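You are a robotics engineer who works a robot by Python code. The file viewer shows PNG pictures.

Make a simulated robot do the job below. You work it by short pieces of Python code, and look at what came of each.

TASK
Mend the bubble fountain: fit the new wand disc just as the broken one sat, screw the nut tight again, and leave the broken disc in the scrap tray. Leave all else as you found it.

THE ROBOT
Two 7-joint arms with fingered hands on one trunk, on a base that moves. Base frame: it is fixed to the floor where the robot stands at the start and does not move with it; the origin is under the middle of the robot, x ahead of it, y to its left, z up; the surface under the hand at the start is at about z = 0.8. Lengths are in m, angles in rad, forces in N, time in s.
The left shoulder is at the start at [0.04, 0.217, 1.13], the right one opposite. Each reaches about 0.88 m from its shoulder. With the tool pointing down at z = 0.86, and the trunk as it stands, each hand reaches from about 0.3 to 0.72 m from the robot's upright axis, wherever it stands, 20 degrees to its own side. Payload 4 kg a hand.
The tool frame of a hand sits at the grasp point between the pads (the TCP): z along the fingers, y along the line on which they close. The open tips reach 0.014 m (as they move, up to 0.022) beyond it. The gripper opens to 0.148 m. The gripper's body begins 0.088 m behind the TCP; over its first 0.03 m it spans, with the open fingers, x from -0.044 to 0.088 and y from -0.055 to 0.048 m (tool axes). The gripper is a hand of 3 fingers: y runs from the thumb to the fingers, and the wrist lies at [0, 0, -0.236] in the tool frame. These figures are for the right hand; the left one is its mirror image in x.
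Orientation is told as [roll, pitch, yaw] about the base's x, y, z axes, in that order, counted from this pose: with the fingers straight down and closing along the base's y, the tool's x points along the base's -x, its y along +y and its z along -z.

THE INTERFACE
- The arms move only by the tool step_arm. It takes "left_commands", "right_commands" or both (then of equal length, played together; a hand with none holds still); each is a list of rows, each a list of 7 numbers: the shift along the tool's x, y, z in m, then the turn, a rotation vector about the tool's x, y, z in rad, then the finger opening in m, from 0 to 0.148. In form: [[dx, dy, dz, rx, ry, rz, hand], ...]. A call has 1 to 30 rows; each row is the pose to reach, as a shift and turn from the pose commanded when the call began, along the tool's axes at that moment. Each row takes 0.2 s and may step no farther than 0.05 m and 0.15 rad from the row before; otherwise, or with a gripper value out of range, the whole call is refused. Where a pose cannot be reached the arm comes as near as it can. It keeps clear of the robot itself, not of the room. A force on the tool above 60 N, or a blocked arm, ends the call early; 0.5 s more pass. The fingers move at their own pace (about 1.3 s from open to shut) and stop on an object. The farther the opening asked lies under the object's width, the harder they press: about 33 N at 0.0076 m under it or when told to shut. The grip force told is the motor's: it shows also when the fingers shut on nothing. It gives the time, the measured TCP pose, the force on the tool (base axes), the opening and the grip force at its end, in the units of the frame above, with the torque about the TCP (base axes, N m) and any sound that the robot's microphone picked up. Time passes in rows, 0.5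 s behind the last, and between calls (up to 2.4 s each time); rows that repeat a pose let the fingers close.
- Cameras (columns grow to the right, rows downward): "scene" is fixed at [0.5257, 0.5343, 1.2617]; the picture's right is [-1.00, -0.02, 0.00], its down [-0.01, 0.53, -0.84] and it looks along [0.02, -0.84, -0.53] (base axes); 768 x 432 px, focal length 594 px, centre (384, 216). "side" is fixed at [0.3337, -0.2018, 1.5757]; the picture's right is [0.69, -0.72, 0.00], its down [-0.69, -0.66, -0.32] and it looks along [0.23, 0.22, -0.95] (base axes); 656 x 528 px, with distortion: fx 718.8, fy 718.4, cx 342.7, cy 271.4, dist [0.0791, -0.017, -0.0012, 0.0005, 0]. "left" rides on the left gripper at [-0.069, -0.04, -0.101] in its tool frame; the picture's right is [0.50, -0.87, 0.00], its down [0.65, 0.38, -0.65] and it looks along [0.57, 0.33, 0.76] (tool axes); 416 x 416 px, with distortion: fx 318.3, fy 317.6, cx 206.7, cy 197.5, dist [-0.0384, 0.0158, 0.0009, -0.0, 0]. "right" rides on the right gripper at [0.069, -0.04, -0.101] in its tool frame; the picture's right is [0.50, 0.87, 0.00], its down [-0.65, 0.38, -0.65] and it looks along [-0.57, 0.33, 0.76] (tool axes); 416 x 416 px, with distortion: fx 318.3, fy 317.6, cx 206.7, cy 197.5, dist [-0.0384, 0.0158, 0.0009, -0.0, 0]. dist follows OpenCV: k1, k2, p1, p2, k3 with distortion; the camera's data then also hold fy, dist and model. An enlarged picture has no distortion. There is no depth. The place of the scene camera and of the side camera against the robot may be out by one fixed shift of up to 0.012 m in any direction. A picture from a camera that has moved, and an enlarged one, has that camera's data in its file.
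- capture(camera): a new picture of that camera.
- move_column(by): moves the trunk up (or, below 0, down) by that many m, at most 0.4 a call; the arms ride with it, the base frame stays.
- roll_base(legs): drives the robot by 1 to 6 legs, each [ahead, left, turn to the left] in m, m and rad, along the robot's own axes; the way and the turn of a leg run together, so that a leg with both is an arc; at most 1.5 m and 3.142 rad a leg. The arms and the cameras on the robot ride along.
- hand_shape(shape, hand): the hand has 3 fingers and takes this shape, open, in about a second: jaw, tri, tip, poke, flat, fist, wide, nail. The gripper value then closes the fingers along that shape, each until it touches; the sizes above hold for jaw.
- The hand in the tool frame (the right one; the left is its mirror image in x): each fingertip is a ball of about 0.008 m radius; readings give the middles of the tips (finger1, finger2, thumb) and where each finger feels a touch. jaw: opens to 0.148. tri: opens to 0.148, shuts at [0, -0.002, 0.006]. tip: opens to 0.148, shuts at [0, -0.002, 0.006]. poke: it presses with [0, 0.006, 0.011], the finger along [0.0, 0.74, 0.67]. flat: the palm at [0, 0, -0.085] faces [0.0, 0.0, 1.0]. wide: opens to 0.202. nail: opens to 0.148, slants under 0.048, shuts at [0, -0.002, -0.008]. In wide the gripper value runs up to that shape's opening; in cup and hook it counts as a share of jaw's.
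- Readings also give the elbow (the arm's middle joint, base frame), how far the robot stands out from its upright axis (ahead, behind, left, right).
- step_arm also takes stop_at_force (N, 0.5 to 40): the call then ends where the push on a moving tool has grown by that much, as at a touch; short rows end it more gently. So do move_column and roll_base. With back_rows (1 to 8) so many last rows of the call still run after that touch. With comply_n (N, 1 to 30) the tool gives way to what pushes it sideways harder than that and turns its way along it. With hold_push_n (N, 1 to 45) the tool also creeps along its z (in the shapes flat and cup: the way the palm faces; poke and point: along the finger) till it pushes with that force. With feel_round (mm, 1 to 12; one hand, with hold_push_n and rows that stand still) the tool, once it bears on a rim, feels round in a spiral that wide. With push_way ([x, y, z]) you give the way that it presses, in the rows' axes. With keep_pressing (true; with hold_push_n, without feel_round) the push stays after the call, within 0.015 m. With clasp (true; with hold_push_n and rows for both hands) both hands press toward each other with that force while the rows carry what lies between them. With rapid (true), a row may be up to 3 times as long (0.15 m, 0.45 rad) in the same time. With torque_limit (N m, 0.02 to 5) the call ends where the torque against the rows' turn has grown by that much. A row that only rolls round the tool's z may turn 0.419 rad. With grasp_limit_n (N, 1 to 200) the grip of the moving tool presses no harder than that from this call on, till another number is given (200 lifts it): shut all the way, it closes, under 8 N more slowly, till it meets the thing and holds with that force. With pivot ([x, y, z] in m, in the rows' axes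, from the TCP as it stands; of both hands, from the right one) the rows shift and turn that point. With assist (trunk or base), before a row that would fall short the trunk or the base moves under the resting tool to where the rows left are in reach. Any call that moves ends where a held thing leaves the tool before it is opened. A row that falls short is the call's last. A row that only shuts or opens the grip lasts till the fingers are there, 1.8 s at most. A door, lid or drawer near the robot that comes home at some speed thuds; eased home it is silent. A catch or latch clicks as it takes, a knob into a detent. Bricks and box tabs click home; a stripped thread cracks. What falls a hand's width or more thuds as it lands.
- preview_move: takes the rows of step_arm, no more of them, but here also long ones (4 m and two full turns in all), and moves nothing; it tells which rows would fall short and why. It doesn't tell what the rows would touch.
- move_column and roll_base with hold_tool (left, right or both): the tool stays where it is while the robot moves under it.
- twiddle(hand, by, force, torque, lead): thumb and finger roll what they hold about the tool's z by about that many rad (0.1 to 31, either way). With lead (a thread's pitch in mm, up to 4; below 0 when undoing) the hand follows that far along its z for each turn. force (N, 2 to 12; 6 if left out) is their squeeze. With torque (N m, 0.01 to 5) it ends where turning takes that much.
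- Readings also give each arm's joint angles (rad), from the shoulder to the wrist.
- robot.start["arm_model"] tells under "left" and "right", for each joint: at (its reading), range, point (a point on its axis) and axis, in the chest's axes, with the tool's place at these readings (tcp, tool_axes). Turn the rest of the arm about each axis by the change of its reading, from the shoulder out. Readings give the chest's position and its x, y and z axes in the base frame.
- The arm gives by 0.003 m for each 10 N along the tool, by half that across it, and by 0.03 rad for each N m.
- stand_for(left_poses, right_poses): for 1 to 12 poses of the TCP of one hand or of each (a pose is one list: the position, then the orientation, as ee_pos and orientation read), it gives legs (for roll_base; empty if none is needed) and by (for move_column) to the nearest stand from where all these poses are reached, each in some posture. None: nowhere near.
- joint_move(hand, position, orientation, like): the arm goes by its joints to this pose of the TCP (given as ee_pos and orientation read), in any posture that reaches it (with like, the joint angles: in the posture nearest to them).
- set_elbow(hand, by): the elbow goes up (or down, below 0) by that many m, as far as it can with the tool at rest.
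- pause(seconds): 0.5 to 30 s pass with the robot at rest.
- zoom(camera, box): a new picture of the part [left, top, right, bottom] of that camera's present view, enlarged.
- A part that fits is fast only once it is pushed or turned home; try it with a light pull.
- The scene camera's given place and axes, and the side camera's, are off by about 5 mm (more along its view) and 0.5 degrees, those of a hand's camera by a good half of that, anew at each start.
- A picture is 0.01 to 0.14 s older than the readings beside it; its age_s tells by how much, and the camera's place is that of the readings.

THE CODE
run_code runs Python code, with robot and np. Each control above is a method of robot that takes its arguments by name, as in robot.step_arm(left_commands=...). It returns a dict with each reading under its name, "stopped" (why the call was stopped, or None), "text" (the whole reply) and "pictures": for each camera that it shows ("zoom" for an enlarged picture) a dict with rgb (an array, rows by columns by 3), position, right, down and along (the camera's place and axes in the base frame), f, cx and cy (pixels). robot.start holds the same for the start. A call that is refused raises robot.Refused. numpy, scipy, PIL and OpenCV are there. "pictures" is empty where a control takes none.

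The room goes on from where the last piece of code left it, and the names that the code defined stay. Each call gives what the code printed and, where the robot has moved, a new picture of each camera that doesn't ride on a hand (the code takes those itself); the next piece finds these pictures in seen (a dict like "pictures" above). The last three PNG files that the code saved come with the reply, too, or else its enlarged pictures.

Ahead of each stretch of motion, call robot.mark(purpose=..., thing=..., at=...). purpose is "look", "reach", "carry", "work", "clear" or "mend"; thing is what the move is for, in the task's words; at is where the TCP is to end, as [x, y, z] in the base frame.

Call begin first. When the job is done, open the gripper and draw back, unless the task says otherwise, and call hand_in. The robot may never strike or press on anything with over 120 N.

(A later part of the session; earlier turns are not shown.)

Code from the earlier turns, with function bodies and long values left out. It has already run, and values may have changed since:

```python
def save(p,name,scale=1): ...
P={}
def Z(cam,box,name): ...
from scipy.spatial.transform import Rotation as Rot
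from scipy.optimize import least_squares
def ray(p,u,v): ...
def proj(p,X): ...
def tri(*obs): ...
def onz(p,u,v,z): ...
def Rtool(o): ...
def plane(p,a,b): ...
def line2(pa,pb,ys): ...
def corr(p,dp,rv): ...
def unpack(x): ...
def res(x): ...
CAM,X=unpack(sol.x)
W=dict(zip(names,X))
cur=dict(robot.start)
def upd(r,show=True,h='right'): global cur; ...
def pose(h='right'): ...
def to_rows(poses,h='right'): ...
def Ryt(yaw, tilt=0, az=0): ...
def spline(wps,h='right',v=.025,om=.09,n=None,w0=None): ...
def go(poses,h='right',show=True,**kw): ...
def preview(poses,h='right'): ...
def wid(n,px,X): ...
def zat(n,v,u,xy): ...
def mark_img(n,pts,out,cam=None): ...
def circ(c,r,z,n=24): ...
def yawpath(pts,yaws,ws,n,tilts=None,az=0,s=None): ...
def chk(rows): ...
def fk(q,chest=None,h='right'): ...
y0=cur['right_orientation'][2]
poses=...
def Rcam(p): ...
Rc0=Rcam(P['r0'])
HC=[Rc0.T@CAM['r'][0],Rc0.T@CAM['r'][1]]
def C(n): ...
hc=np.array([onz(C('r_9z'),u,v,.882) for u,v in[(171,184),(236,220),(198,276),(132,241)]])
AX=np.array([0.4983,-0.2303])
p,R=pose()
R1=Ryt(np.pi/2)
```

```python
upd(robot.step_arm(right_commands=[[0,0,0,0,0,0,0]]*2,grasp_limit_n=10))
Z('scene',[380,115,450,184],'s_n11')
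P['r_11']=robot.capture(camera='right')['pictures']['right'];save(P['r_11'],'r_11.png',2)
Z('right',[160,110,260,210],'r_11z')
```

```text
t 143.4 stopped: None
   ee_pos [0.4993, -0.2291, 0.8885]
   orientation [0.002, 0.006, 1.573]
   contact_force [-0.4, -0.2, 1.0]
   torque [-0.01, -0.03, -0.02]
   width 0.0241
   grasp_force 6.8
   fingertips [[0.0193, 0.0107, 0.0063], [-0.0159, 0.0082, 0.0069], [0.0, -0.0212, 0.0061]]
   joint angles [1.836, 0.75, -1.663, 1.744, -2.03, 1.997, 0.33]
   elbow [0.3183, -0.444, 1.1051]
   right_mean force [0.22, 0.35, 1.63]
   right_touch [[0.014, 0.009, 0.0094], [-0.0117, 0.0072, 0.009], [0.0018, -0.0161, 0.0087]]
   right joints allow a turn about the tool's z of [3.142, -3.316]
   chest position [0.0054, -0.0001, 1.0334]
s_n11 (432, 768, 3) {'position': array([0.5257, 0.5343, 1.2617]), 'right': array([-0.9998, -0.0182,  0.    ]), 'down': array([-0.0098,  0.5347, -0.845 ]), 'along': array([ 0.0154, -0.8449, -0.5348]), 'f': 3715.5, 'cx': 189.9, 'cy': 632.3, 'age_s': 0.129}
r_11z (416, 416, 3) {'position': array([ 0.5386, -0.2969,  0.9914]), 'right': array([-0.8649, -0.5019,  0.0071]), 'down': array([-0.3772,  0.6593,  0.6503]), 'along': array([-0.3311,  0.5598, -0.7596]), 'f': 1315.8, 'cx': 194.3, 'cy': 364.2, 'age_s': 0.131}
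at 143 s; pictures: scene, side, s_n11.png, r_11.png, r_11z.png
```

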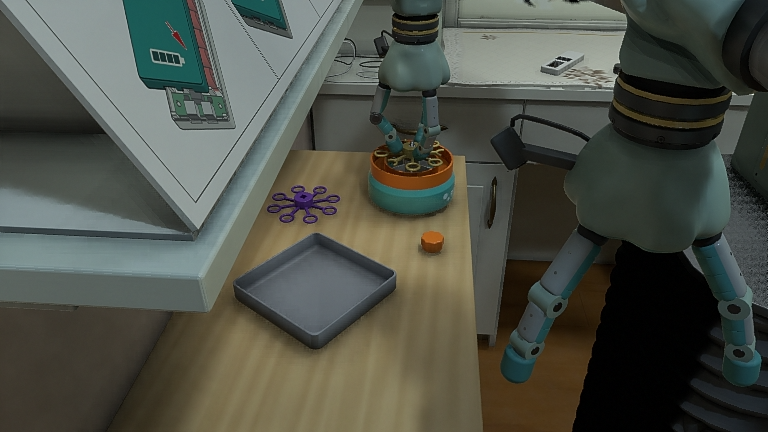

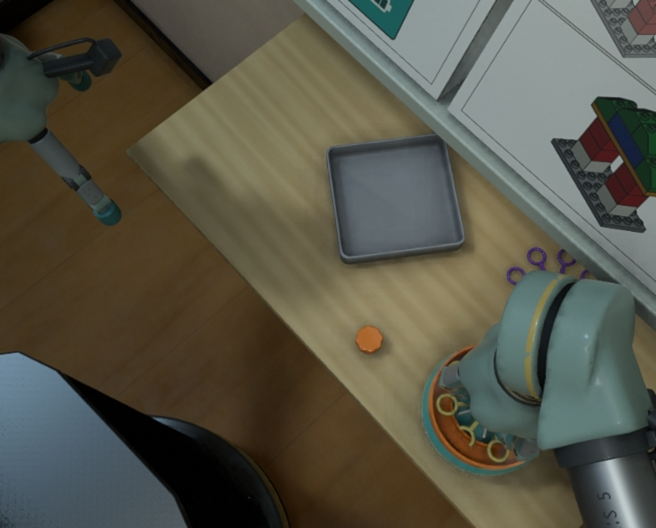

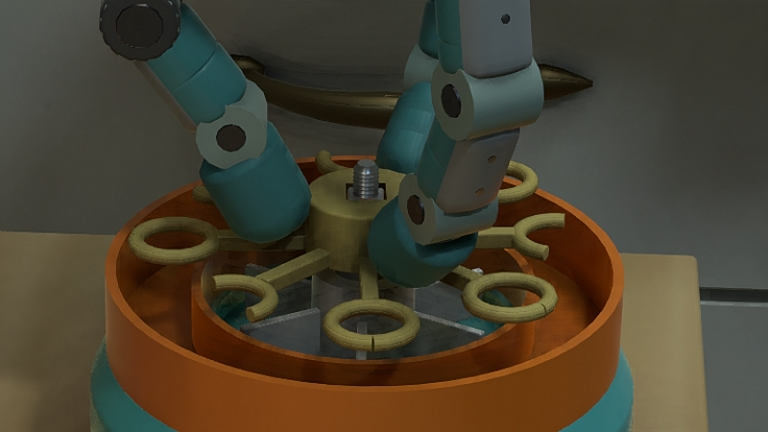

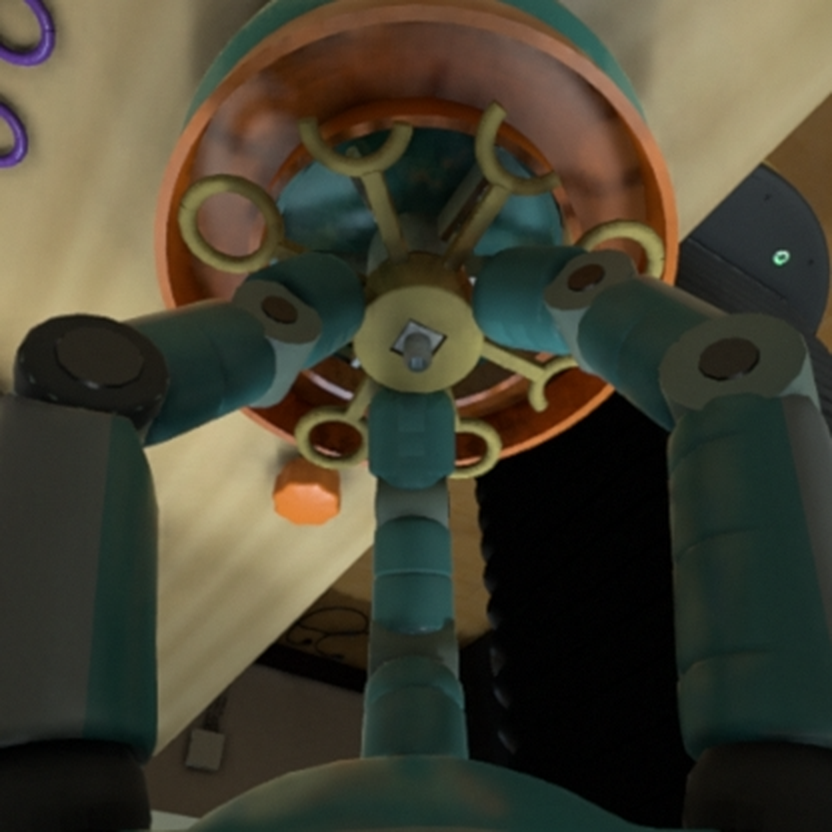

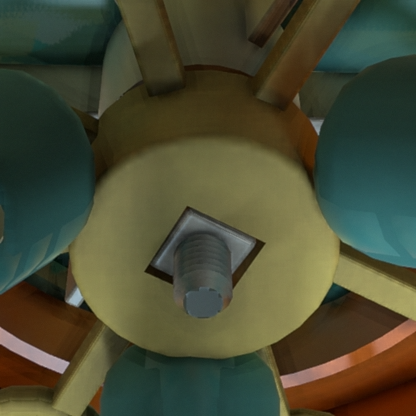

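```python
TR=np.array([0.604,-0.004])
robot.mark(purpose='carry',thing='broken disc',at=[0.598,-0.004,0.84])
p,R=pose();R1=Ryt(np.pi/2)
go([(np.r_[.4990,-.2295,z],R1,0) for z in(.890,.893,.897,.902,.908,.914,.920,.924)],grasp_limit_n=12)
Z('scene',[370,100,460,190],'s_n12')
P['r_12']=robot.capture(camera='right')['pictures']['right'];save(P['r_12'],'r_12.png',2)
```

```text
t 145.5 stopped: None
   ee_pos [0.4968, -0.2303, 0.9214]
   orientation [-0.003, -0.002, 1.571]
   contact_force [-0.3, 0.3, 0.6]
   torque [-0.04, 0.0, -0.02]
   width 0.0241
   grasp_force 11.6
   fingertips [[0.0172, 0.0111, 0.0047], [-0.0158, 0.008, 0.006], [-0.0001, -0.019, 0.0051]]
   joint angles [1.906, 0.745, -1.66, 1.716, -2.004, 2.051, 0.281]
   elbow [0.314, -0.4415, 1.1275]
   right_touch [[0.0121, 0.0088, 0.0062], [-0.0111, 0.0057, 0.0067], [0.001, -0.0141, 0.006]]
   right joints allow a turn about the tool's z of [3.142, -3.316]
   chest position [0.0055, -0.0003, 1.0334]
s_n12 (432, 768, 3) {'position': array([0.5257, 0.5343, 1.2617]), 'right': array([-0.9998, -0.0182,  0.    ]), 'down': array([-0.0098,  0.5347, -0.845 ]), 'along': array([ 0.0154, -0.8449, -0.5348]), 'f': 2848.6, 'cx': 235.2, 'cy': 556.8, 'age_s': 0.127}
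at 146 s; pictures: scene, side, s_n12.png, r_12.png
```

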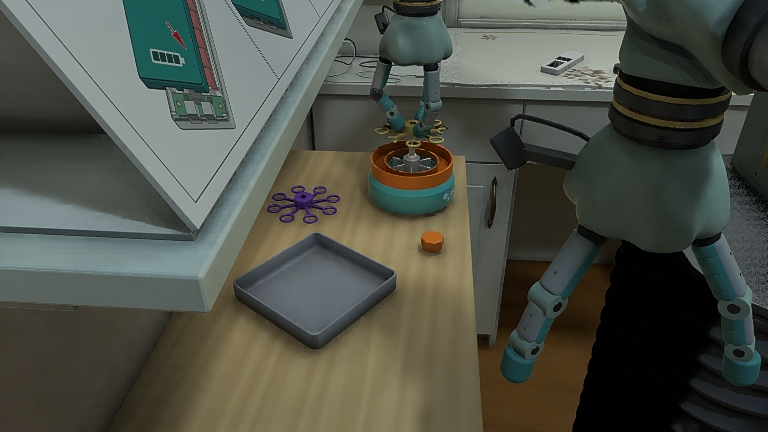

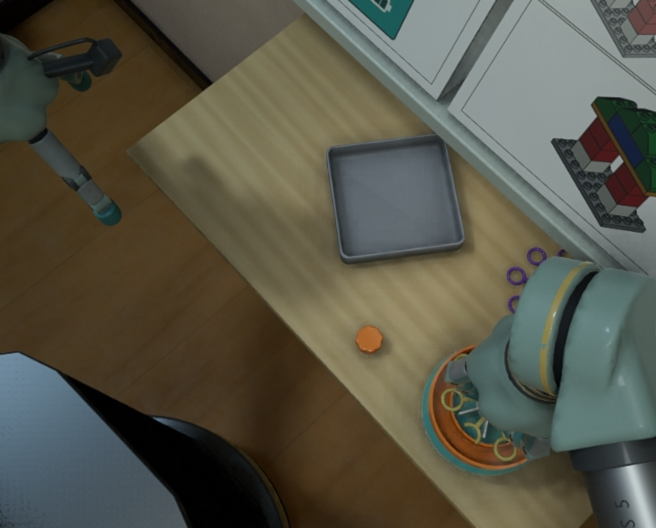

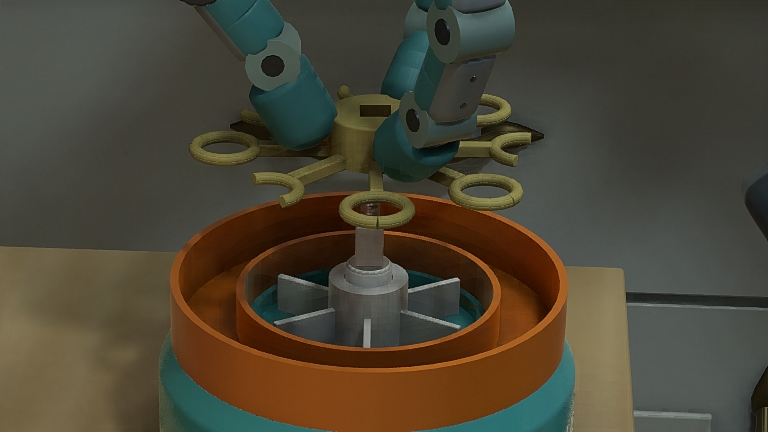

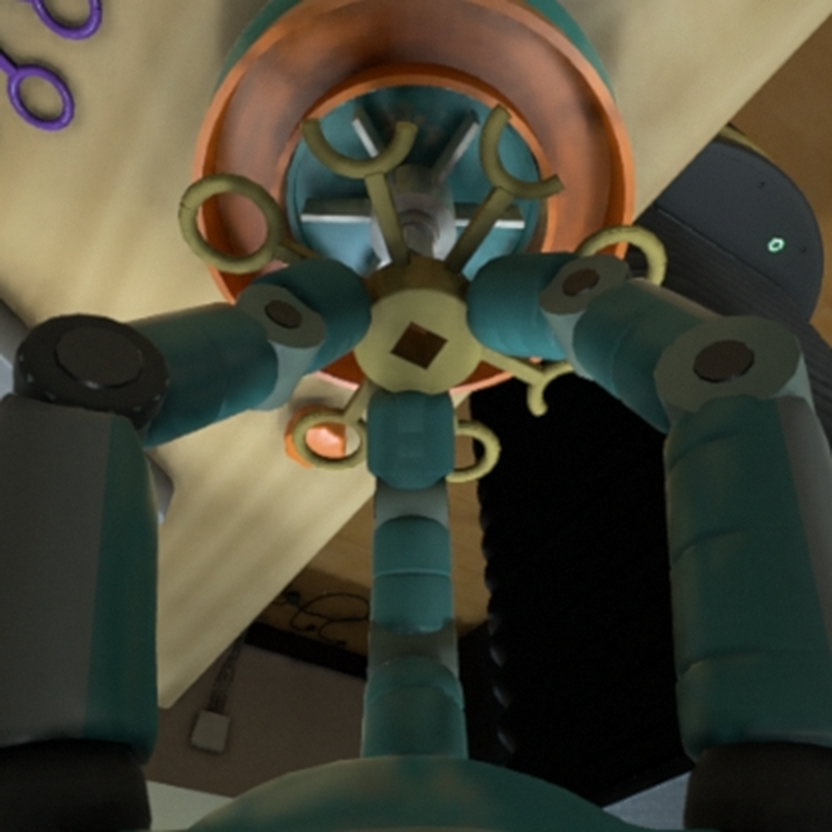

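```python
def shelf_d(X):
    X=np.atleast_2d(X);xe=0.551+0.057*(X[:,1]+.23)
    dx=xe-X[:,0];dz=np.maximum(np.maximum(1.105-X[:,2],X[:,2]-1.135),0)
    return np.hypot(np.maximum(dx,0),dz)
def ik(p,R,q0,chest=None):
    def f(q):
        _,_,t,Rt=fk(q,chest);return np.r_[(t-p)*10,Rot.from_matrix(Rt@R.T).as_rotvec()*3,(q-q0)*.02]
    return least_squares(f,q0).x
def fountain_d(X):
    X=np.atleast_2d(X);r=np.linalg.norm(X[:,:2]-AX,axis=1)
    return np.minimum(np.hypot(np.maximum(r-.064,0),np.maximum(X[:,2]-.868,0)),np.hypot(np.maximum(r-.005,0),np.maximum(X[:,2]-.89,0)))
TC=np.mean([W[k][:2] for k in('t1','t2','t3','t4')],0);ta=W['t1'][:2]-W['t2'][:2]+W['t4'][:2]-W['t3'][:2];ta/=np.linalg.norm(ta);tb=np.array([-ta[1],ta[0]])
def tray_d(X):
    X=np.atleast_2d(X);m=np.maximum(abs((X[:,:2]-TC)@ta),abs((X[:,:2]-TC)@tb))
    return np.hypot(np.maximum(abs(m-.068)-.002,0),np.maximum(X[:,2]-.821,0))
def check(poses,disc=True,every=1):
    q=np.array(cur['right_joint angles'])
    for i,(p,R,w) in enumerate(poses):
        q=ik(p,R,q);pts,_,_,_=fk(q);wr=p-.236*R[:,2];el=pts[3]
        fa=wr+np.outer(np.linspace(.05,.25,6),(el-wr)/np.linalg.norm(el-wr))
        col=np.array([p-s*R[:,2] for s in(.15,.18,.21)]);cam=p+R@[.075,-.043,-.108]
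        rr=w/2+.008;tp=np.array([p+R@[(rr+e)*np.sin(a),-(rr+e)*np.cos(a),z] for a in(0,2.094,4.189) for e,z in((0,.006),(.02,-.03),(.02,-.06))])
        D=np.array([p+R@[.053*np.cos(a),.053*np.sin(a),.020] for a in np.arange(24)*np.pi/12])
        if i%every==0 or i==len(poses)-1:
            print(i,p,'tilt %.0f'%np.degrees(np.arccos(-R[2,2])),'shelf: wr %.3f fa %.3f col %.3f'%(shelf_d(wr)[0]-.047,shelf_d(fa).min()-.05,shelf_d(col).min()-.04),'el z %.3f'%el[2],
              'fount cam %.3f fing %.3f'%(fountain_d(cam)[0]-.025,fountain_d(tp).min()-.011),'tray fing %.3f'%(tray_d(tp).min()-.011),'tipz %.4f'%(tp[:,2].min()-.009),
              ('disc: f %.3f tray %.3f z %.4f'%(fountain_d(D).min(),tray_d(D).min(),D[:,2].min()) if disc else ''))
print(TC,ta)
p,R=pose();d=np.radians
poses=yawpath([p,[.525,-.16,.922],[.580,-.04,.892],[.597,-.006,.866],[.598,-.004,.846]],[np.pi/2]*5,[0]*5,20,tilts=d([0,14,28,26,20]),s=[0,5,11.5,15,18])
print(chk(to_rows(poses)));check(poses)
```

```text
[ 0.6122 -0.0035] [ 0.788  -0.6156]
(np.float64(0.026062321848574235), np.float64(0.055000037113674724))
0 [ 0.4991 -0.2239  0.9216] tilt 2 shelf: wr 0.016 fa 0.039 col 0.017 el z 1.123 fount cam 0.134 fing 0.014 tray fing 0.182 tipz 0.9065 disc: f 0.032 tray 0.145 z 0.9001
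1 [ 0.5022 -0.2158  0.9217] tilt 3 shelf: wr 0.021 fa 0.043 col 0.021 el z 1.122 fount cam 0.132 fing 0.015 tray fing 0.175 tipz 0.9065 disc: f 0.031 tray 0.139 z 0.8985
2 [ 0.5061 -0.2058  0.9219] tilt 6 shelf: wr 0.026 fa 0.047 col 0.024 el z 1.121 fount cam 0.130 fing 0.018 tray fing 0.166 tipz 0.9065 disc: f 0.024 tray 0.131 z 0.8967
3 [ 0.5108 -0.1941  0.9219] tilt 8 shelf: wr 0.031 fa 0.051 col 0.028 el z 1.120 fount cam 0.129 fing 0.025 tray fing 0.157 tipz 0.9064 disc: f 0.013 tray 0.123 z 0.8947
4 [ 0.5163 -0.1807  0.922 ] tilt 11 shelf: wr 0.036 fa 0.054 col 0.031 el z 1.119 fount cam 0.127 fing 0.036 tray fing 0.145 tipz 0.9064 disc: f 0.008 tray 0.114 z 0.8926
5 [ 0.5226 -0.1656  0.922 ] tilt 13 shelf: wr 0.040 fa 0.057 col 0.033 el z 1.119 fount cam 0.127 fing 0.036 tray fing 0.133 tipz 0.9062 disc: f 0.015 tray 0.105 z 0.8905
6 [ 0.53   -0.1484  0.9214] tilt 16 shelf: wr 0.044 fa 0.059 col 0.035 el z 1.118 fount cam 0.127 fing 0.038 tray fing 0.119 tipz 0.9056 disc: f 0.021 tray 0.095 z 0.8878
7 [ 0.5392 -0.1276  0.9186] tilt 19 shelf: wr 0.047 fa 0.060 col 0.037 el z 1.116 fount cam 0.128 fing 0.048 tray fing 0.103 tipz 0.9026 disc: f 0.020 tray 0.083 z 0.8825
8 [ 0.5495 -0.1049  0.9137] tilt 22 shelf: wr 0.050 fa 0.061 col 0.040 el z 1.112 fount cam 0.130 fing 0.064 tray fing 0.085 tipz 0.8976 disc: f 0.028 tray 0.068 z 0.8753
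9 [ 0.5601 -0.0819  0.9074] tilt 25 shelf: wr 0.051 fa 0.061 col 0.042 el z 1.107 fount cam 0.133 fing 0.078 tray fing 0.071 tipz 0.8913 disc: f 0.049 tray 0.053 z 0.8670
10 [ 0.57   -0.0608  0.9005] tilt 27 shelf: wr 0.051 fa 0.059 col 0.045 el z 1.102 fount cam 0.131 fing 0.092 tray fing 0.061 tipz 0.8843 disc: f 0.072 tray 0.041 z 0.8586
11 [ 0.5783 -0.0435  0.8936] tilt 28 shelf: wr 0.047 fa 0.055 col 0.046 el z 1.097 fount cam 0.131 fing 0.105 tray fing 0.055 tipz 0.8774 disc: f 0.092 tray 0.031 z 0.8511
12 [ 0.5851 -0.0296  0.8867] tilt 28 shelf: wr 0.041 fa 0.050 col 0.042 el z 1.092 fount cam 0.132 fing 0.117 tray fing 0.052 tipz 0.8705 disc: f 0.107 tray 0.024 z 0.8442
13 [ 0.5914 -0.017   0.8787] tilt 27 shelf: wr 0.035 fa 0.044 col 0.039 el z 1.087 fount cam 0.134 fing 0.129 tray fing 0.051 tipz 0.8625 disc: f 0.121 tray 0.019 z 0.8366
14 [ 0.5958 -0.0084  0.8709] tilt 27 shelf: wr 0.030 fa 0.040 col 0.037 el z 1.081 fount cam 0.135 fing 0.137 tray fing 0.052 tipz 0.8547 disc: f 0.130 tray 0.016 z 0.8293
15 [ 0.5972 -0.0057  0.8642] tilt 26 shelf: wr 0.028 fa 0.038 col 0.038 el z 1.077 fount cam 0.133 fing 0.139 tray fing 0.050 tipz 0.8480 disc: f 0.133 tray 0.013 z 0.8231
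16 [ 0.5976 -0.0048  0.8584] tilt 24 shelf: wr 0.024 fa 0.035 col 0.037 el z 1.074 fount cam 0.130 fing 0.140 tray fing 0.047 tipz 0.8423 disc: f 0.134 tray 0.011 z 0.8183
17 [ 0.5978 -0.0043  0.8534] tilt 23 shelf: wr 0.020 fa 0.031 col 0.035 el z 1.071 fount cam 0.129 fing 0.140 tray fing 0.045 tipz 0.8373 disc: f 0.134 tray 0.011 z 0.8144
18 [ 0.598  -0.0041  0.8493] tilt 21 shelf: wr 0.016 fa 0.028 col 0.034 el z 1.069 fount cam 0.128 fing 0.141 tray fing 0.043 tipz 0.8332 disc: f 0.134 tray 0.010 z 0.8114
19 [ 0.598 -0.004  0.846] tilt 20 shelf: wr 0.013 fa 0.025 col 0.032 el z 1.067 fount cam 0.127 fing 0.140 tray fing 0.042 tipz 0.8300 disc: f 0.134 tray 0.010 z 0.8091
at 146 s; pictures: none, as the robot has not moved
```

```python
poses=yawpath([p,[.525,-.16,.927],[.580,-.04,.892],[.597,-.006,.864],[.599,-.004,.840]],[np.pi/2]*5,[0]*5,22,tilts=d([0,13,28,26,19]),s=[0,5,11.5,15,19.5])
go(poses)
Z('scene',[220,200,420,360],'s_13')
Z('scene',[250,0,520,152],'s_13b')
Z('side',[440,360,540,440],'d_n13')
```

```text
t 150.6 stopped: None
   ee_pos [0.6004, -0.004, 0.8425]
   orientation [-0.332, 0.0, 1.569]
   contact_force [-0.7, -0.2, 0.8]
   torque [0.02, 0.02, -0.01]
   width 0.0241
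   grasp_force 12.8
   fingertips [[0.0177, 0.0101, 0.0057], [-0.0158, 0.008, 0.006], [-0.0001, -0.019, 0.0051]]
   joint angles [1.672, 0.197, -1.616, 1.445, -2.327, 1.749, 0.73]
   elbow [0.4021, -0.2584, 1.0693]
   right_touch [[0.0133, 0.0089, 0.006], [-0.0096, 0.0066, 0.0066], [0.0005, -0.0144, 0.0048]]
   right joints allow a turn about the tool's z of [2.618, -3.84]
   chest position [0.006, 0.0006, 1.0328]
s_13 (432, 768, 3) {'position': array([0.5257, 0.5343, 1.2617]), 'right': array([-0.9998, -0.0182,  0.    ]), 'down': array([-0.0098,  0.5347, -0.845 ]), 'along': array([ 0.0154, -0.8449, -0.5348]), 'f': 1602.3, 'cx': 556.8, 'cy': 43.2, 'age_s': 0.118}
s_13b (432, 768, 3) {'position': array([0.5257, 0.5343, 1.2617]), 'right': array([-0.9998, -0.0182,  0.    ]), 'down': array([-0.0098,  0.5347, -0.845 ]), 'along': array([ 0.0154, -0.8449, -0.5348]), 'f': 1686.7, 'cx': 381.2, 'cy': 613.9, 'age_s': 0.118}
d_n13 (527, 656, 3) {'position': array([ 0.3337, -0.2018,  1.5757]), 'right': array([ 0.6912, -0.7226,  0.    ]), 'down': array([-0.6854, -0.6556, -0.3169]), 'along': array([ 0.229 ,  0.2191, -0.9485]), 'f': 4750.3, 'cx': -639.4, 'cy': -582.3, 'age_s': 0.105}
at 151 s; pictures: scene, side, s_13.png, s_13b.png, d_n13.png
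```

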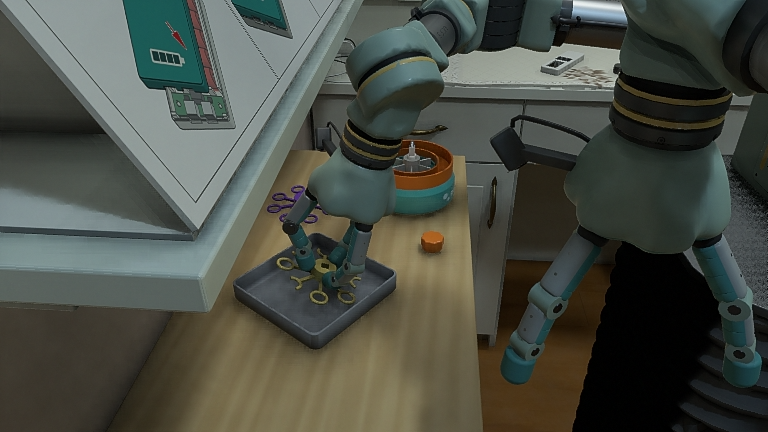

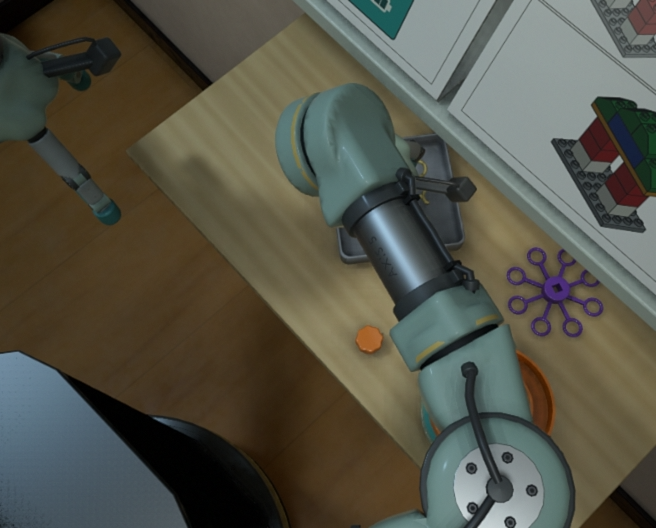

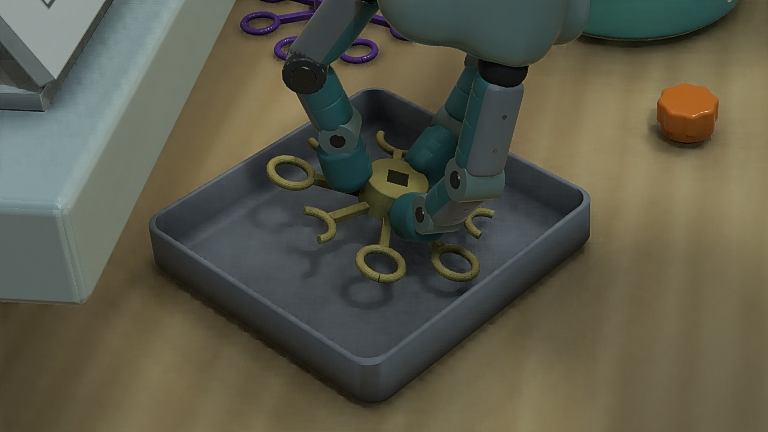

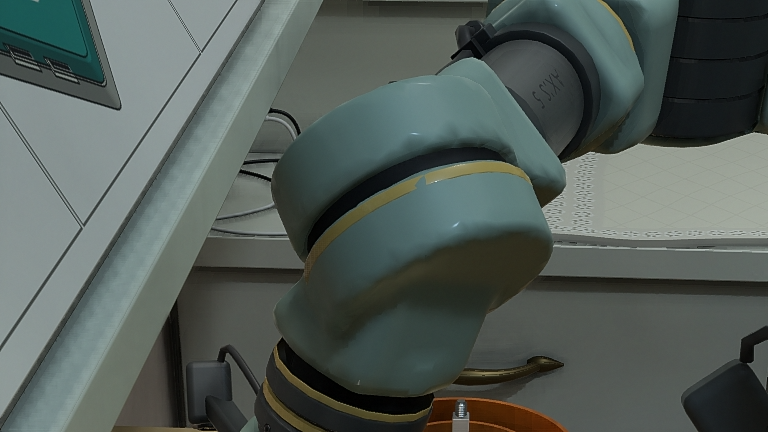

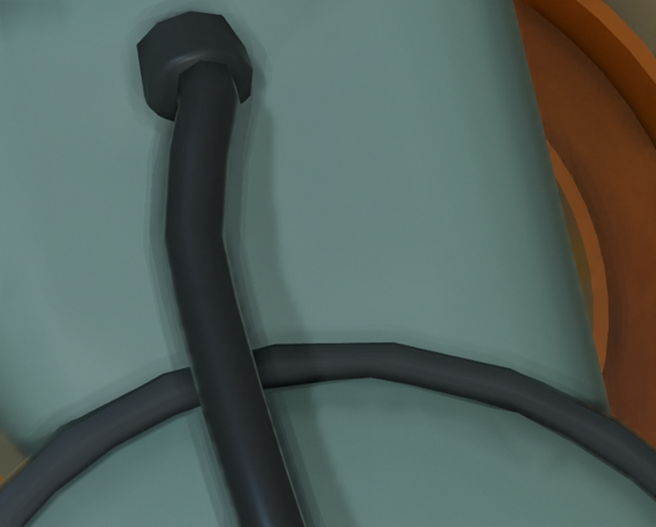

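```python
p,R=pose()
robot.mark(purpose='clear',thing='broken disc',at=[0.592,-0.07,0.89])
go([(p+[0,0,-.002],R,0.0),(p+[0,0,-.002],R,.044)],show=False)
p,R=pose()
poses=yawpath([p,[.596,-.008,.868],[.600,-.075,.888]],[np.pi/2]*3,[.044,.06,.10],9,tilts=d([19,26,32]),s=[0,3,7])
print(chk(to_rows(poses)));check(poses,disc=False,every=2)
go(poses)
Z('scene',[220,200,420,360],'s_14')
```

```text
(np.float64(0.01756919225235433), np.float64(0.03462081092772874))
0 [ 0.5995 -0.0038  0.8459] tilt 20 shelf: wr 0.013 fa 0.024 col 0.033 el z 1.069 fount cam 0.127 fing 0.118 tray fing 0.021 tipz 0.8259 
2 [ 0.5966 -0.0059  0.861 ] tilt 24 shelf: wr 0.023 fa 0.034 col 0.035 el z 1.078 fount cam 0.132 fing 0.112 tray fing 0.024 tipz 0.8394 
4 [ 0.5962 -0.0149  0.8742] tilt 28 shelf: wr 0.033 fa 0.043 col 0.039 el z 1.085 fount cam 0.133 fing 0.098 tray fing 0.028 tipz 0.8502 
6 [ 0.5976 -0.0457  0.8837] tilt 31 shelf: wr 0.039 fa 0.048 col 0.041 el z 1.089 fount cam 0.124 fing 0.063 tray fing 0.037 tipz 0.8567 
8 [ 0.6   -0.075  0.888] tilt 32 shelf: wr 0.040 fa 0.050 col 0.041 el z 1.090 fount cam 0.118 fing 0.035 tray fing 0.044 tipz 0.8585 
t 154.2 stopped: None
   ee_pos [0.5996, -0.0741, 0.8871]
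   orientation [-0.554, -0.002, 1.572]
   contact_force [0.7, 0.2, 0.1]
   torque [-0.02, -0.01, 0.01]
   width 0.0982
   grasp_force 0.1
   fingertips [[0.05, 0.0278, 0.0056], [-0.0498, 0.0283, 0.0068], [-0.0002, -0.0579, 0.005]]
   joint angles [1.747, 0.424, -1.634, 1.777, -2.487, 1.719, 0.867]
   elbow [0.381, -0.3407, 1.0926]
   right joints allow a turn about the tool's z of [2.443, -4.363]
   chest position [0.0049, 0.0001, 1.0325]
s_14 (432, 768, 3) {'position': array([0.5257, 0.5343, 1.2617]), 'right': array([-0.9998, -0.0182,  0.    ]), 'down': array([-0.0098,  0.5347, -0.845 ]), 'along': array([ 0.0154, -0.8449, -0.5348]), 'f': 1602.3, 'cx': 556.8, 'cy': 43.2, 'age_s': 0.116}
at 154 s; pictures: scene, side, s_14.png
```

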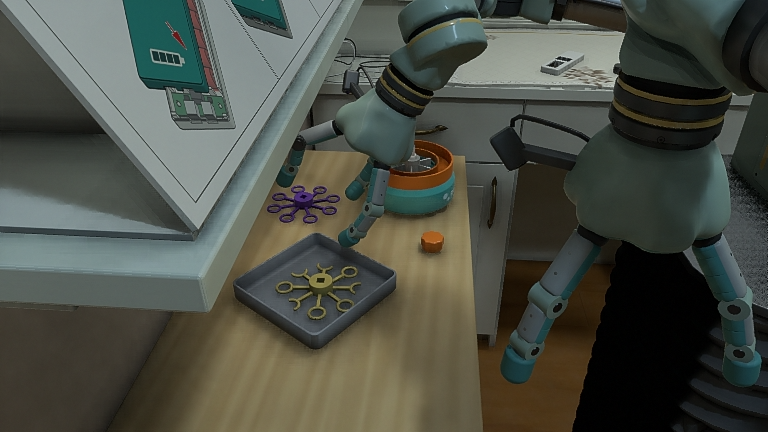

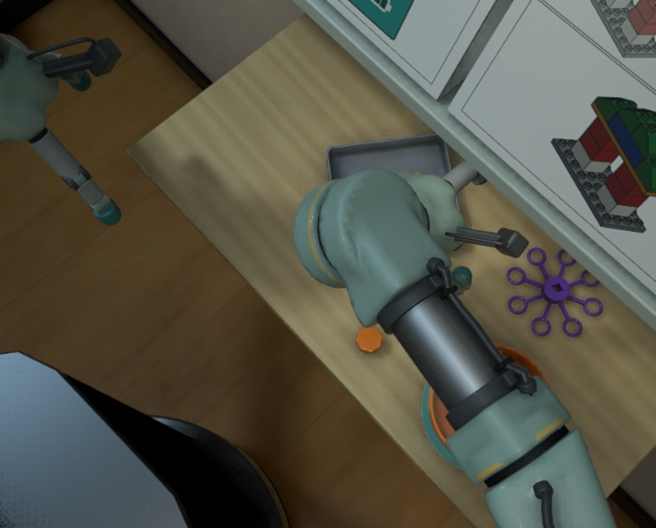

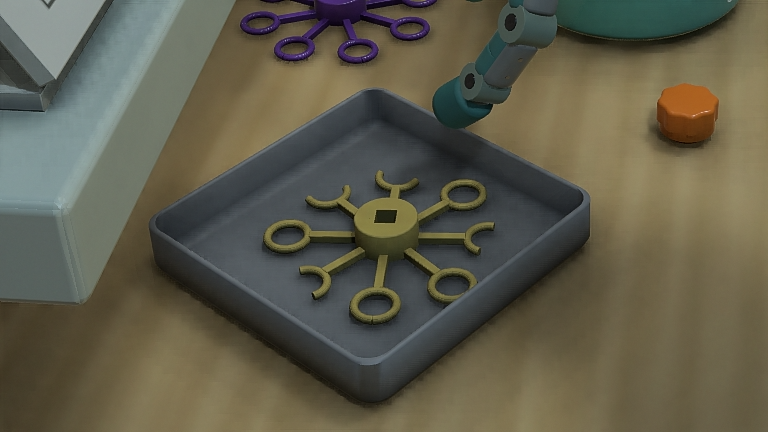

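```python
ND=np.array([0.6553,-0.2023])
robot.mark(purpose='reach',thing='new wand disc',at=[*map(float,ND),0.81])
upd(robot.hand_shape(shape='nail',hand='right'),show=False)
print(cur['right_width'],cur['right_fingertips'])
p,R=pose()
poses=yawpath([p,[.632,-.14,.876],[ND[0]-.003,ND[1],.846]],[np.pi/2]*3,[.148,.07,.04],14,tilts=d([32,33,30]),s=[0,6,12])
print(chk(to_rows(poses)));check(poses,disc=False,every=1)
```

```text
0.1443 [[0.0703, 0.0392, 0.0057], [-0.0706, 0.0407, 0.0061], [0.0002, -0.0808, 0.007]]
(np.float64(0.01267808131542584), np.float64(0.009956597004066777))
0 [ 0.6029 -0.0802  0.8869] tilt 32 shelf: wr 0.038 fa 0.049 col 0.040 el z 1.089 fount cam 0.117 fing 0.014 tray fing 0.042 tipz 0.8522 
1 [ 0.607  -0.0877  0.8863] tilt 32 shelf: wr 0.034 fa 0.047 col 0.037 el z 1.087 fount cam 0.115 fing 0.016 tray fing 0.039 tipz 0.8529 
2 [ 0.6118 -0.0966  0.8852] tilt 33 shelf: wr 0.030 fa 0.044 col 0.034 el z 1.085 fount cam 0.114 fing 0.018 tray fing 0.036 tipz 0.8534 
3 [ 0.617  -0.1066  0.8836] tilt 33 shelf: wr 0.026 fa 0.040 col 0.031 el z 1.083 fount cam 0.112 fing 0.020 tray fing 0.033 tipz 0.8534 
4 [ 0.6222 -0.1173  0.8814] tilt 33 shelf: wr 0.022 fa 0.037 col 0.028 el z 1.080 fount cam 0.110 fing 0.022 tray fing 0.031 tipz 0.8529 
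5 [ 0.6273 -0.1286  0.8789] tilt 33 shelf: wr 0.018 fa 0.034 col 0.027 el z 1.077 fount cam 0.108 fing 0.024 tray fing 0.029 tipz 0.8519 
6 [ 0.632 -0.14   0.876] tilt 33 shelf: wr 0.014 fa 0.031 col 0.025 el z 1.074 fount cam 0.106 fing 0.026 tray fing 0.028 tipz 0.8503 
7 [ 0.6363 -0.1513  0.8726] tilt 33 shelf: wr 0.011 fa 0.029 col 0.025 el z 1.070 fount cam 0.104 fing 0.028 tray fing 0.027 tipz 0.8479 
8 [ 0.6403 -0.1623  0.8682] tilt 33 shelf: wr 0.009 fa 0.027 col 0.026 el z 1.067 fount cam 0.103 fing 0.031 tray fing 0.028 tipz 0.8446 
9 [ 0.6438 -0.1726  0.8634] tilt 32 shelf: wr 0.008 fa 0.025 col 0.027 el z 1.064 fount cam 0.101 fing 0.032 tray fing 0.033 tipz 0.8406 
10 [ 0.6468 -0.182   0.8584] tilt 32 shelf: wr 0.008 fa 0.024 col 0.030 el z 1.060 fount cam 0.100 fing 0.031 tray fing 0.038 tipz 0.8362 
11 [ 0.6492 -0.1902  0.8536] tilt 31 shelf: wr 0.008 fa 0.023 col 0.032 el z 1.058 fount cam 0.099 fing 0.032 tray fing 0.044 tipz 0.8319 
12 [ 0.651  -0.1971  0.8493] tilt 30 shelf: wr 0.009 fa 0.023 col 0.035 el z 1.055 fount cam 0.099 fing 0.032 tray fing 0.049 tipz 0.8280 
13 [ 0.6523 -0.2023  0.846 ] tilt 30 shelf: wr 0.011 fa 0.023 col 0.037 el z 1.054 fount cam 0.098 fing 0.033 tray fing 0.052 tipz 0.8248
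at 155 s; pictures: scene, side
```

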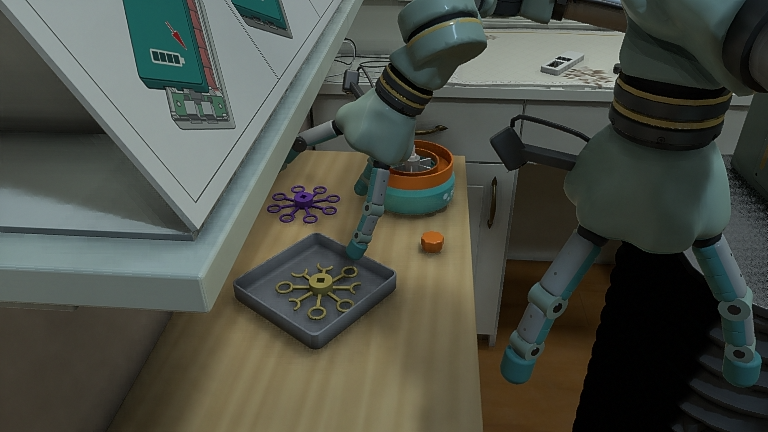

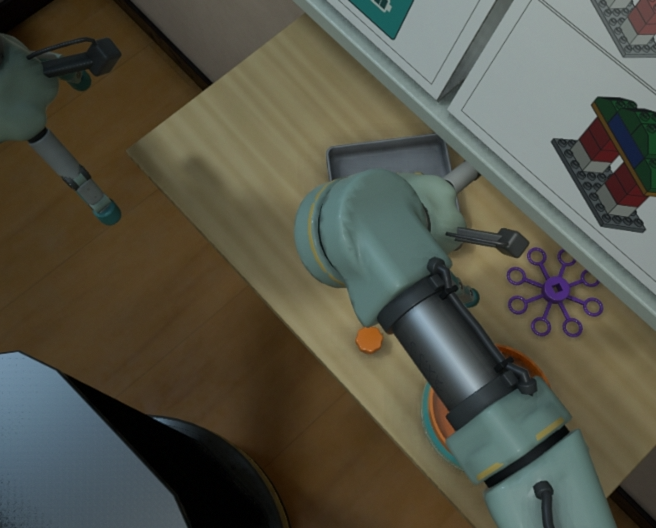

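```python
poses=yawpath([p,[.628,-.14,.872],[ND[0]-.004,ND[1],.843]],[np.pi/2]*3,[.144,.07,.04],14,tilts=d([32,34,31]),s=[0,6,12])
check(poses,disc=False,every=3)
go(poses)
Z('scene',[240,120,400,240],'s_15')
P['r_15']=robot.capture(camera='right')['pictures']['right'];save(P['r_15'],'r_15.png',2)
```

```text
0 [ 0.6022 -0.0802  0.8864] tilt 32 shelf: wr 0.039 fa 0.050 col 0.041 el z 1.088 fount cam 0.116 fing 0.015 tray fing 0.041 tipz 0.8520 
3 [ 0.614  -0.1066  0.8813] tilt 34 shelf: wr 0.032 fa 0.045 col 0.037 el z 1.081 fount cam 0.108 fing 0.017 tray fing 0.030 tipz 0.8511 
6 [ 0.628 -0.14   0.872] tilt 34 shelf: wr 0.024 fa 0.039 col 0.034 el z 1.071 fount cam 0.100 fing 0.021 tray fing 0.024 tipz 0.8460 
9 [ 0.6406 -0.1726  0.859 ] tilt 33 shelf: wr 0.017 fa 0.034 col 0.036 el z 1.060 fount cam 0.094 fing 0.025 tray fing 0.028 tipz 0.8360 
12 [ 0.6495 -0.1971  0.8461] tilt 31 shelf: wr 0.016 fa 0.030 col 0.041 el z 1.053 fount cam 0.094 fing 0.028 tray fing 0.047 tipz 0.8245 
13 [ 0.6513 -0.2023  0.843 ] tilt 31 shelf: wr 0.017 fa 0.029 col 0.043 el z 1.051 fount cam 0.094 fing 0.030 tray fing 0.051 tipz 0.8216 
t 158.5 stopped: None
   ee_pos [0.6519, -0.2032, 0.8441]
   orientation [-0.545, 0.002, 1.571]
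   contact_force [-0.2, 0.6, -0.2]
   torque [0.05, 0.0, -0.03]
   width 0.0397
   grasp_force 0.1
   fingertips [[0.0241, 0.0145, -0.0069], [-0.0243, 0.0141, -0.0081], [0.0001, -0.0273, -0.0075]]
   joint angles [1.639, 0.661, -1.628, 1.646, -2.429, 1.496, 0.628]
   elbow [0.3462, -0.4142, 1.0515]
   right joints allow a turn about the tool's z of [2.793, -4.014]
   chest position [0.0049, -0.0003, 1.0325]
s_15 (432, 768, 3) {'position': array([0.5257, 0.5343, 1.2617]), 'right': array([-0.9998, -0.0182,  0.    ]), 'down': array([-0.0098,  0.5347, -0.845 ]), 'along': array([ 0.0154, -0.8449, -0.5348]), 'f': 2136.4, 'cx': 614.4, 'cy': 345.6, 'age_s': 0.113}
at 158 s; pictures: scene, side, s_15.png, r_15.png
```

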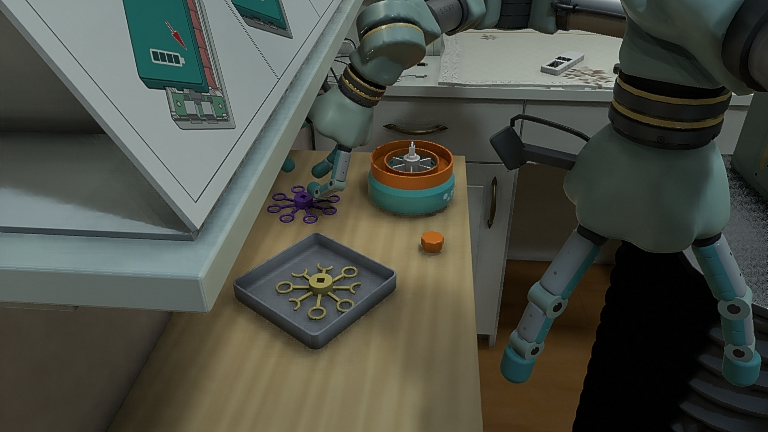

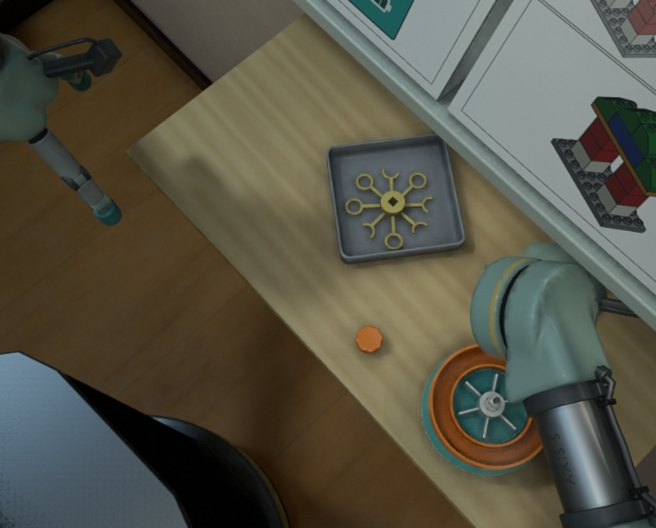

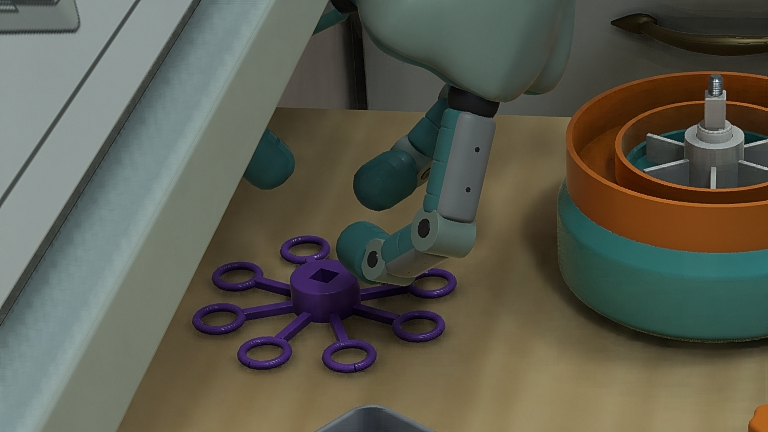

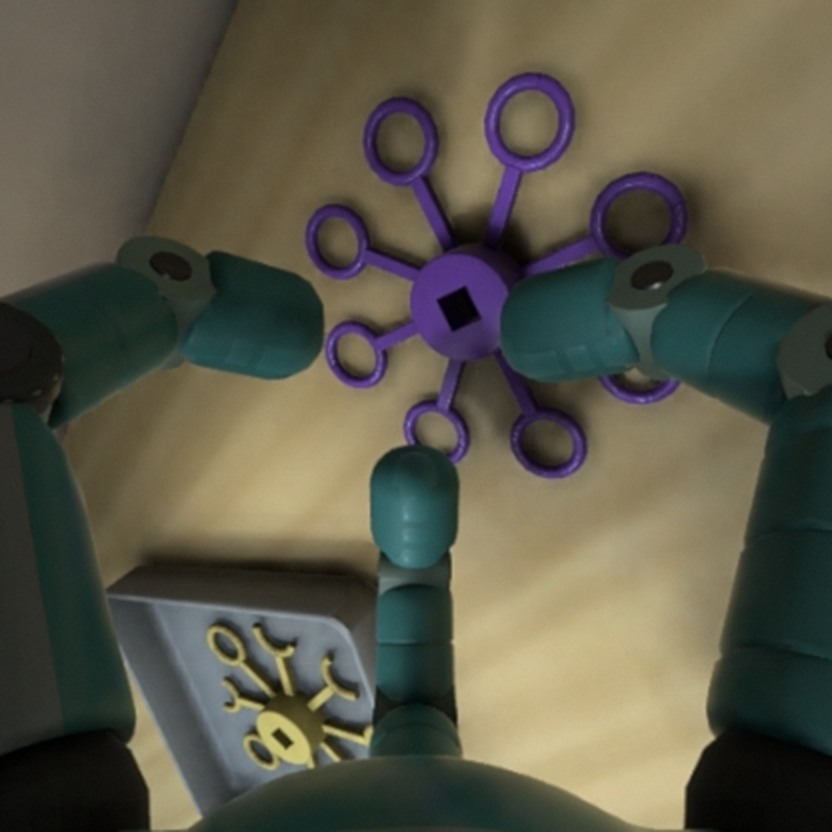

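```python
print('hub',onz(C('r_15'),229.3,153.8,.8132))
rg=[(264.5,60.5),(319,108.5),(274,221),(218,216),(177.5,177),(168.5,120.5),(200,70)]
RR=np.array([onz(C('r_15'),u,v,.8015)[:2] for u,v in rg]);s=least_squares(lambda c:np.linalg.norm(RR-c,axis=1)-.0437,ND);print(s.x,s.fun,np.degrees(np.arctan2(*(RR-s.x).T[::-1])))
p,R=pose();YW=d(87)
poses=yawpath([p,[.6560,-.2026,.824],[.6560,-.2026,.8140],[.6553,-.2026,.8110]],[np.pi/2,d(89),d(88),YW],[.04]*4,14,tilts=d([31,20,10,0]),s=[0,4,7.5,11])
print(chk(to_rows(poses)));check(poses,disc=False)
preview(poses)
```

```text
hub [ 0.6568 -0.2049  0.8132]
[ 0.6566 -0.2051] [-0.0003 -0.0002 -0.0004 -0.0004 -0.     -0.0002 -0.0002] [ -70.486  -114.7692  154.3369  109.2671   64.3543   19.6258  -25.5268]
(np.float64(0.004198450598288158), np.float64(0.04928681184624845))
0 [ 0.6526 -0.2031  0.8412] tilt 30 shelf: wr 0.014 fa 0.025 col 0.041 el z 1.050 fount cam 0.096 fing 0.032 tray fing 0.051 tipz 0.8201 
1 [ 0.6536 -0.203   0.8377] tilt 28 shelf: wr 0.013 fa 0.022 col 0.042 el z 1.050 fount cam 0.096 fing 0.033 tray fing 0.049 tipz 0.8167 
2 [ 0.6545 -0.2028  0.8337] tilt 26 shelf: wr 0.012 fa 0.018 col 0.043 el z 1.050 fount cam 0.097 fing 0.035 tray fing 0.046 tipz 0.8130 
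3 [ 0.6554 -0.2027  0.8295] tilt 24 shelf: wr 0.012 fa 0.014 col 0.043 el z 1.050 fount cam 0.098 fing 0.037 tray fing 0.044 tipz 0.8093 
4 [ 0.6559 -0.2026  0.8256] tilt 21 shelf: wr 0.012 fa 0.011 col 0.044 el z 1.050 fount cam 0.100 fing 0.039 tray fing 0.042 tipz 0.8059 
5 [ 0.656  -0.2026  0.8221] tilt 19 shelf: wr 0.012 fa 0.009 col 0.044 el z 1.051 fount cam 0.102 fing 0.041 tray fing 0.040 tipz 0.8028 
6 [ 0.656  -0.2026  0.8188] tilt 16 shelf: wr 0.012 fa 0.008 col 0.044 el z 1.052 fount cam 0.104 fing 0.043 tray fing 0.039 tipz 0.8000 
7 [ 0.656  -0.2026  0.816 ] tilt 13 shelf: wr 0.012 fa 0.008 col 0.044 el z 1.052 fount cam 0.107 fing 0.045 tray fing 0.037 tipz 0.7978 
8 [ 0.656  -0.2026  0.8141] tilt 10 shelf: wr 0.012 fa 0.007 col 0.044 el z 1.053 fount cam 0.110 fing 0.048 tray fing 0.036 tipz 0.7966 
9 [ 0.6559 -0.2026  0.8129] tilt 8 shelf: wr 0.011 fa 0.006 col 0.044 el z 1.054 fount cam 0.113 fing 0.050 tray fing 0.035 tipz 0.7960 
10 [ 0.6558 -0.2026  0.812 ] tilt 5 shelf: wr 0.011 fa 0.006 col 0.044 el z 1.055 fount cam 0.116 fing 0.052 tray fing 0.035 tipz 0.7957 
11 [ 0.6556 -0.2026  0.8114] tilt 3 shelf: wr 0.011 fa 0.005 col 0.044 el z 1.055 fount cam 0.118 fing 0.054 tray fing 0.035 tipz 0.7956 
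12 [ 0.6554 -0.2026  0.8111] tilt 1 shelf: wr 0.011 fa 0.005 col 0.044 el z 1.055 fount cam 0.121 fing 0.055 tray fing 0.036 tipz 0.7957 
13 [ 0.6553 -0.2026  0.811 ] tilt 0 shelf: wr 0.011 fa 0.005 col 0.044 el z 1.055 fount cam 0.122 fing 0.056 tray fing 0.036 tipz 0.7960 
every row is in reach
right fingertips at the last pose, as now bent (base frame): [[0.641, -0.225, 0.819], [0.643, -0.178, 0.82], [0.684, -0.204, 0.82]]
at 158 s; pictures: scene, side
```

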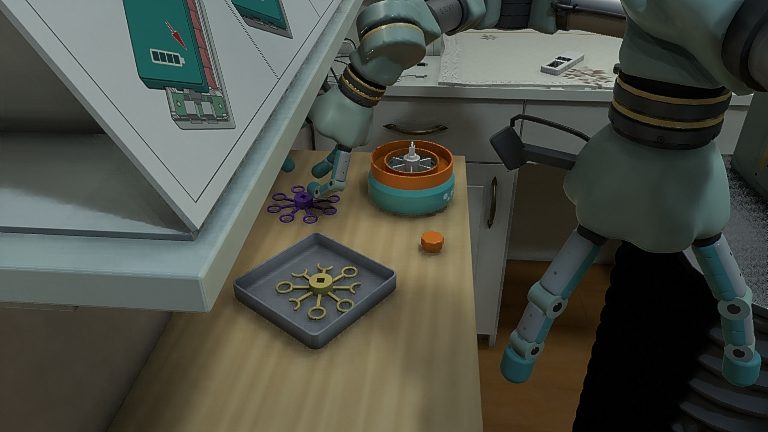

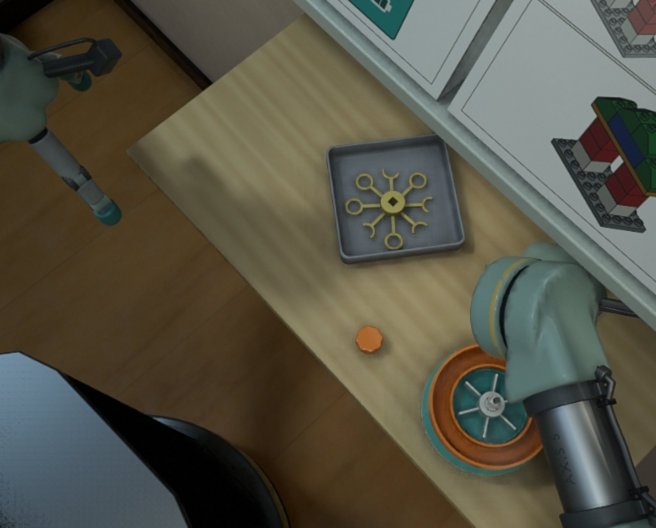

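```python
ND=np.array([0.6560,-0.2038])
poses=yawpath([p,[.6565,ND[1],.823],[.6565,ND[1],.8130],[ND[0],ND[1],.8100]],[np.pi/2,d(89),d(88),YW],[.04]*4,14,tilts=d([31,20,10,0]),s=[0,4,7.5,11])
go(poses,stop_at_force=6)
Z('scene',[240,140,400,240],'s_16')
Z('scene',[300,0,480,100],'s_16b')
P['r_16']=robot.capture(camera='right')['pictures']['right'];save(P['r_16'],'r_16.png',2)
```

```text
t 161.9 stopped: None
   ee_pos [0.6564, -0.2041, 0.8112]
   orientation [-0.002, 0.003, 1.518]
   contact_force [-0.6, -0.3, -0.1]
   torque [0.02, -0.02, 0.04]
   width 0.0396
   grasp_force 0.0
   fingertips [[0.0241, 0.0145, -0.0069], [-0.0243, 0.0141, -0.0081], [0.0001, -0.0273, -0.0075]]
   joint angles [1.656, 0.34, -1.735, 0.848, -2.005, 1.838, -0.03]
   elbow [0.3953, -0.3093, 1.0619]
   right joints allow a turn about the tool's z of [3.142, -2.967]
   chest position [0.0053, 0.0, 1.0325]
s_16 (432, 768, 3) {'position': array([0.5257, 0.5343, 1.2617]), 'right': array([-0.9998, -0.0182,  0.    ]), 'down': array([-0.0098,  0.5347, -0.845 ]), 'along': array([ 0.0154, -0.8449, -0.5348]), 'f': 2563.7, 'cx': 660.5, 'cy': 328.3, 'age_s': 0.111}
s_16b (432, 768, 3) {'position': array([0.5257, 0.5343, 1.2617]), 'right': array([-0.9998, -0.0182,  0.    ]), 'down': array([-0.0098,  0.5347, -0.845 ]), 'along': array([ 0.0154, -0.8449, -0.5348]), 'f': 2532.1, 'cx': 358.4, 'cy': 921.6, 'age_s': 0.111}
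at 162 s; pictures: scene, side, s_16.png, s_16b.png, r_16.png
```

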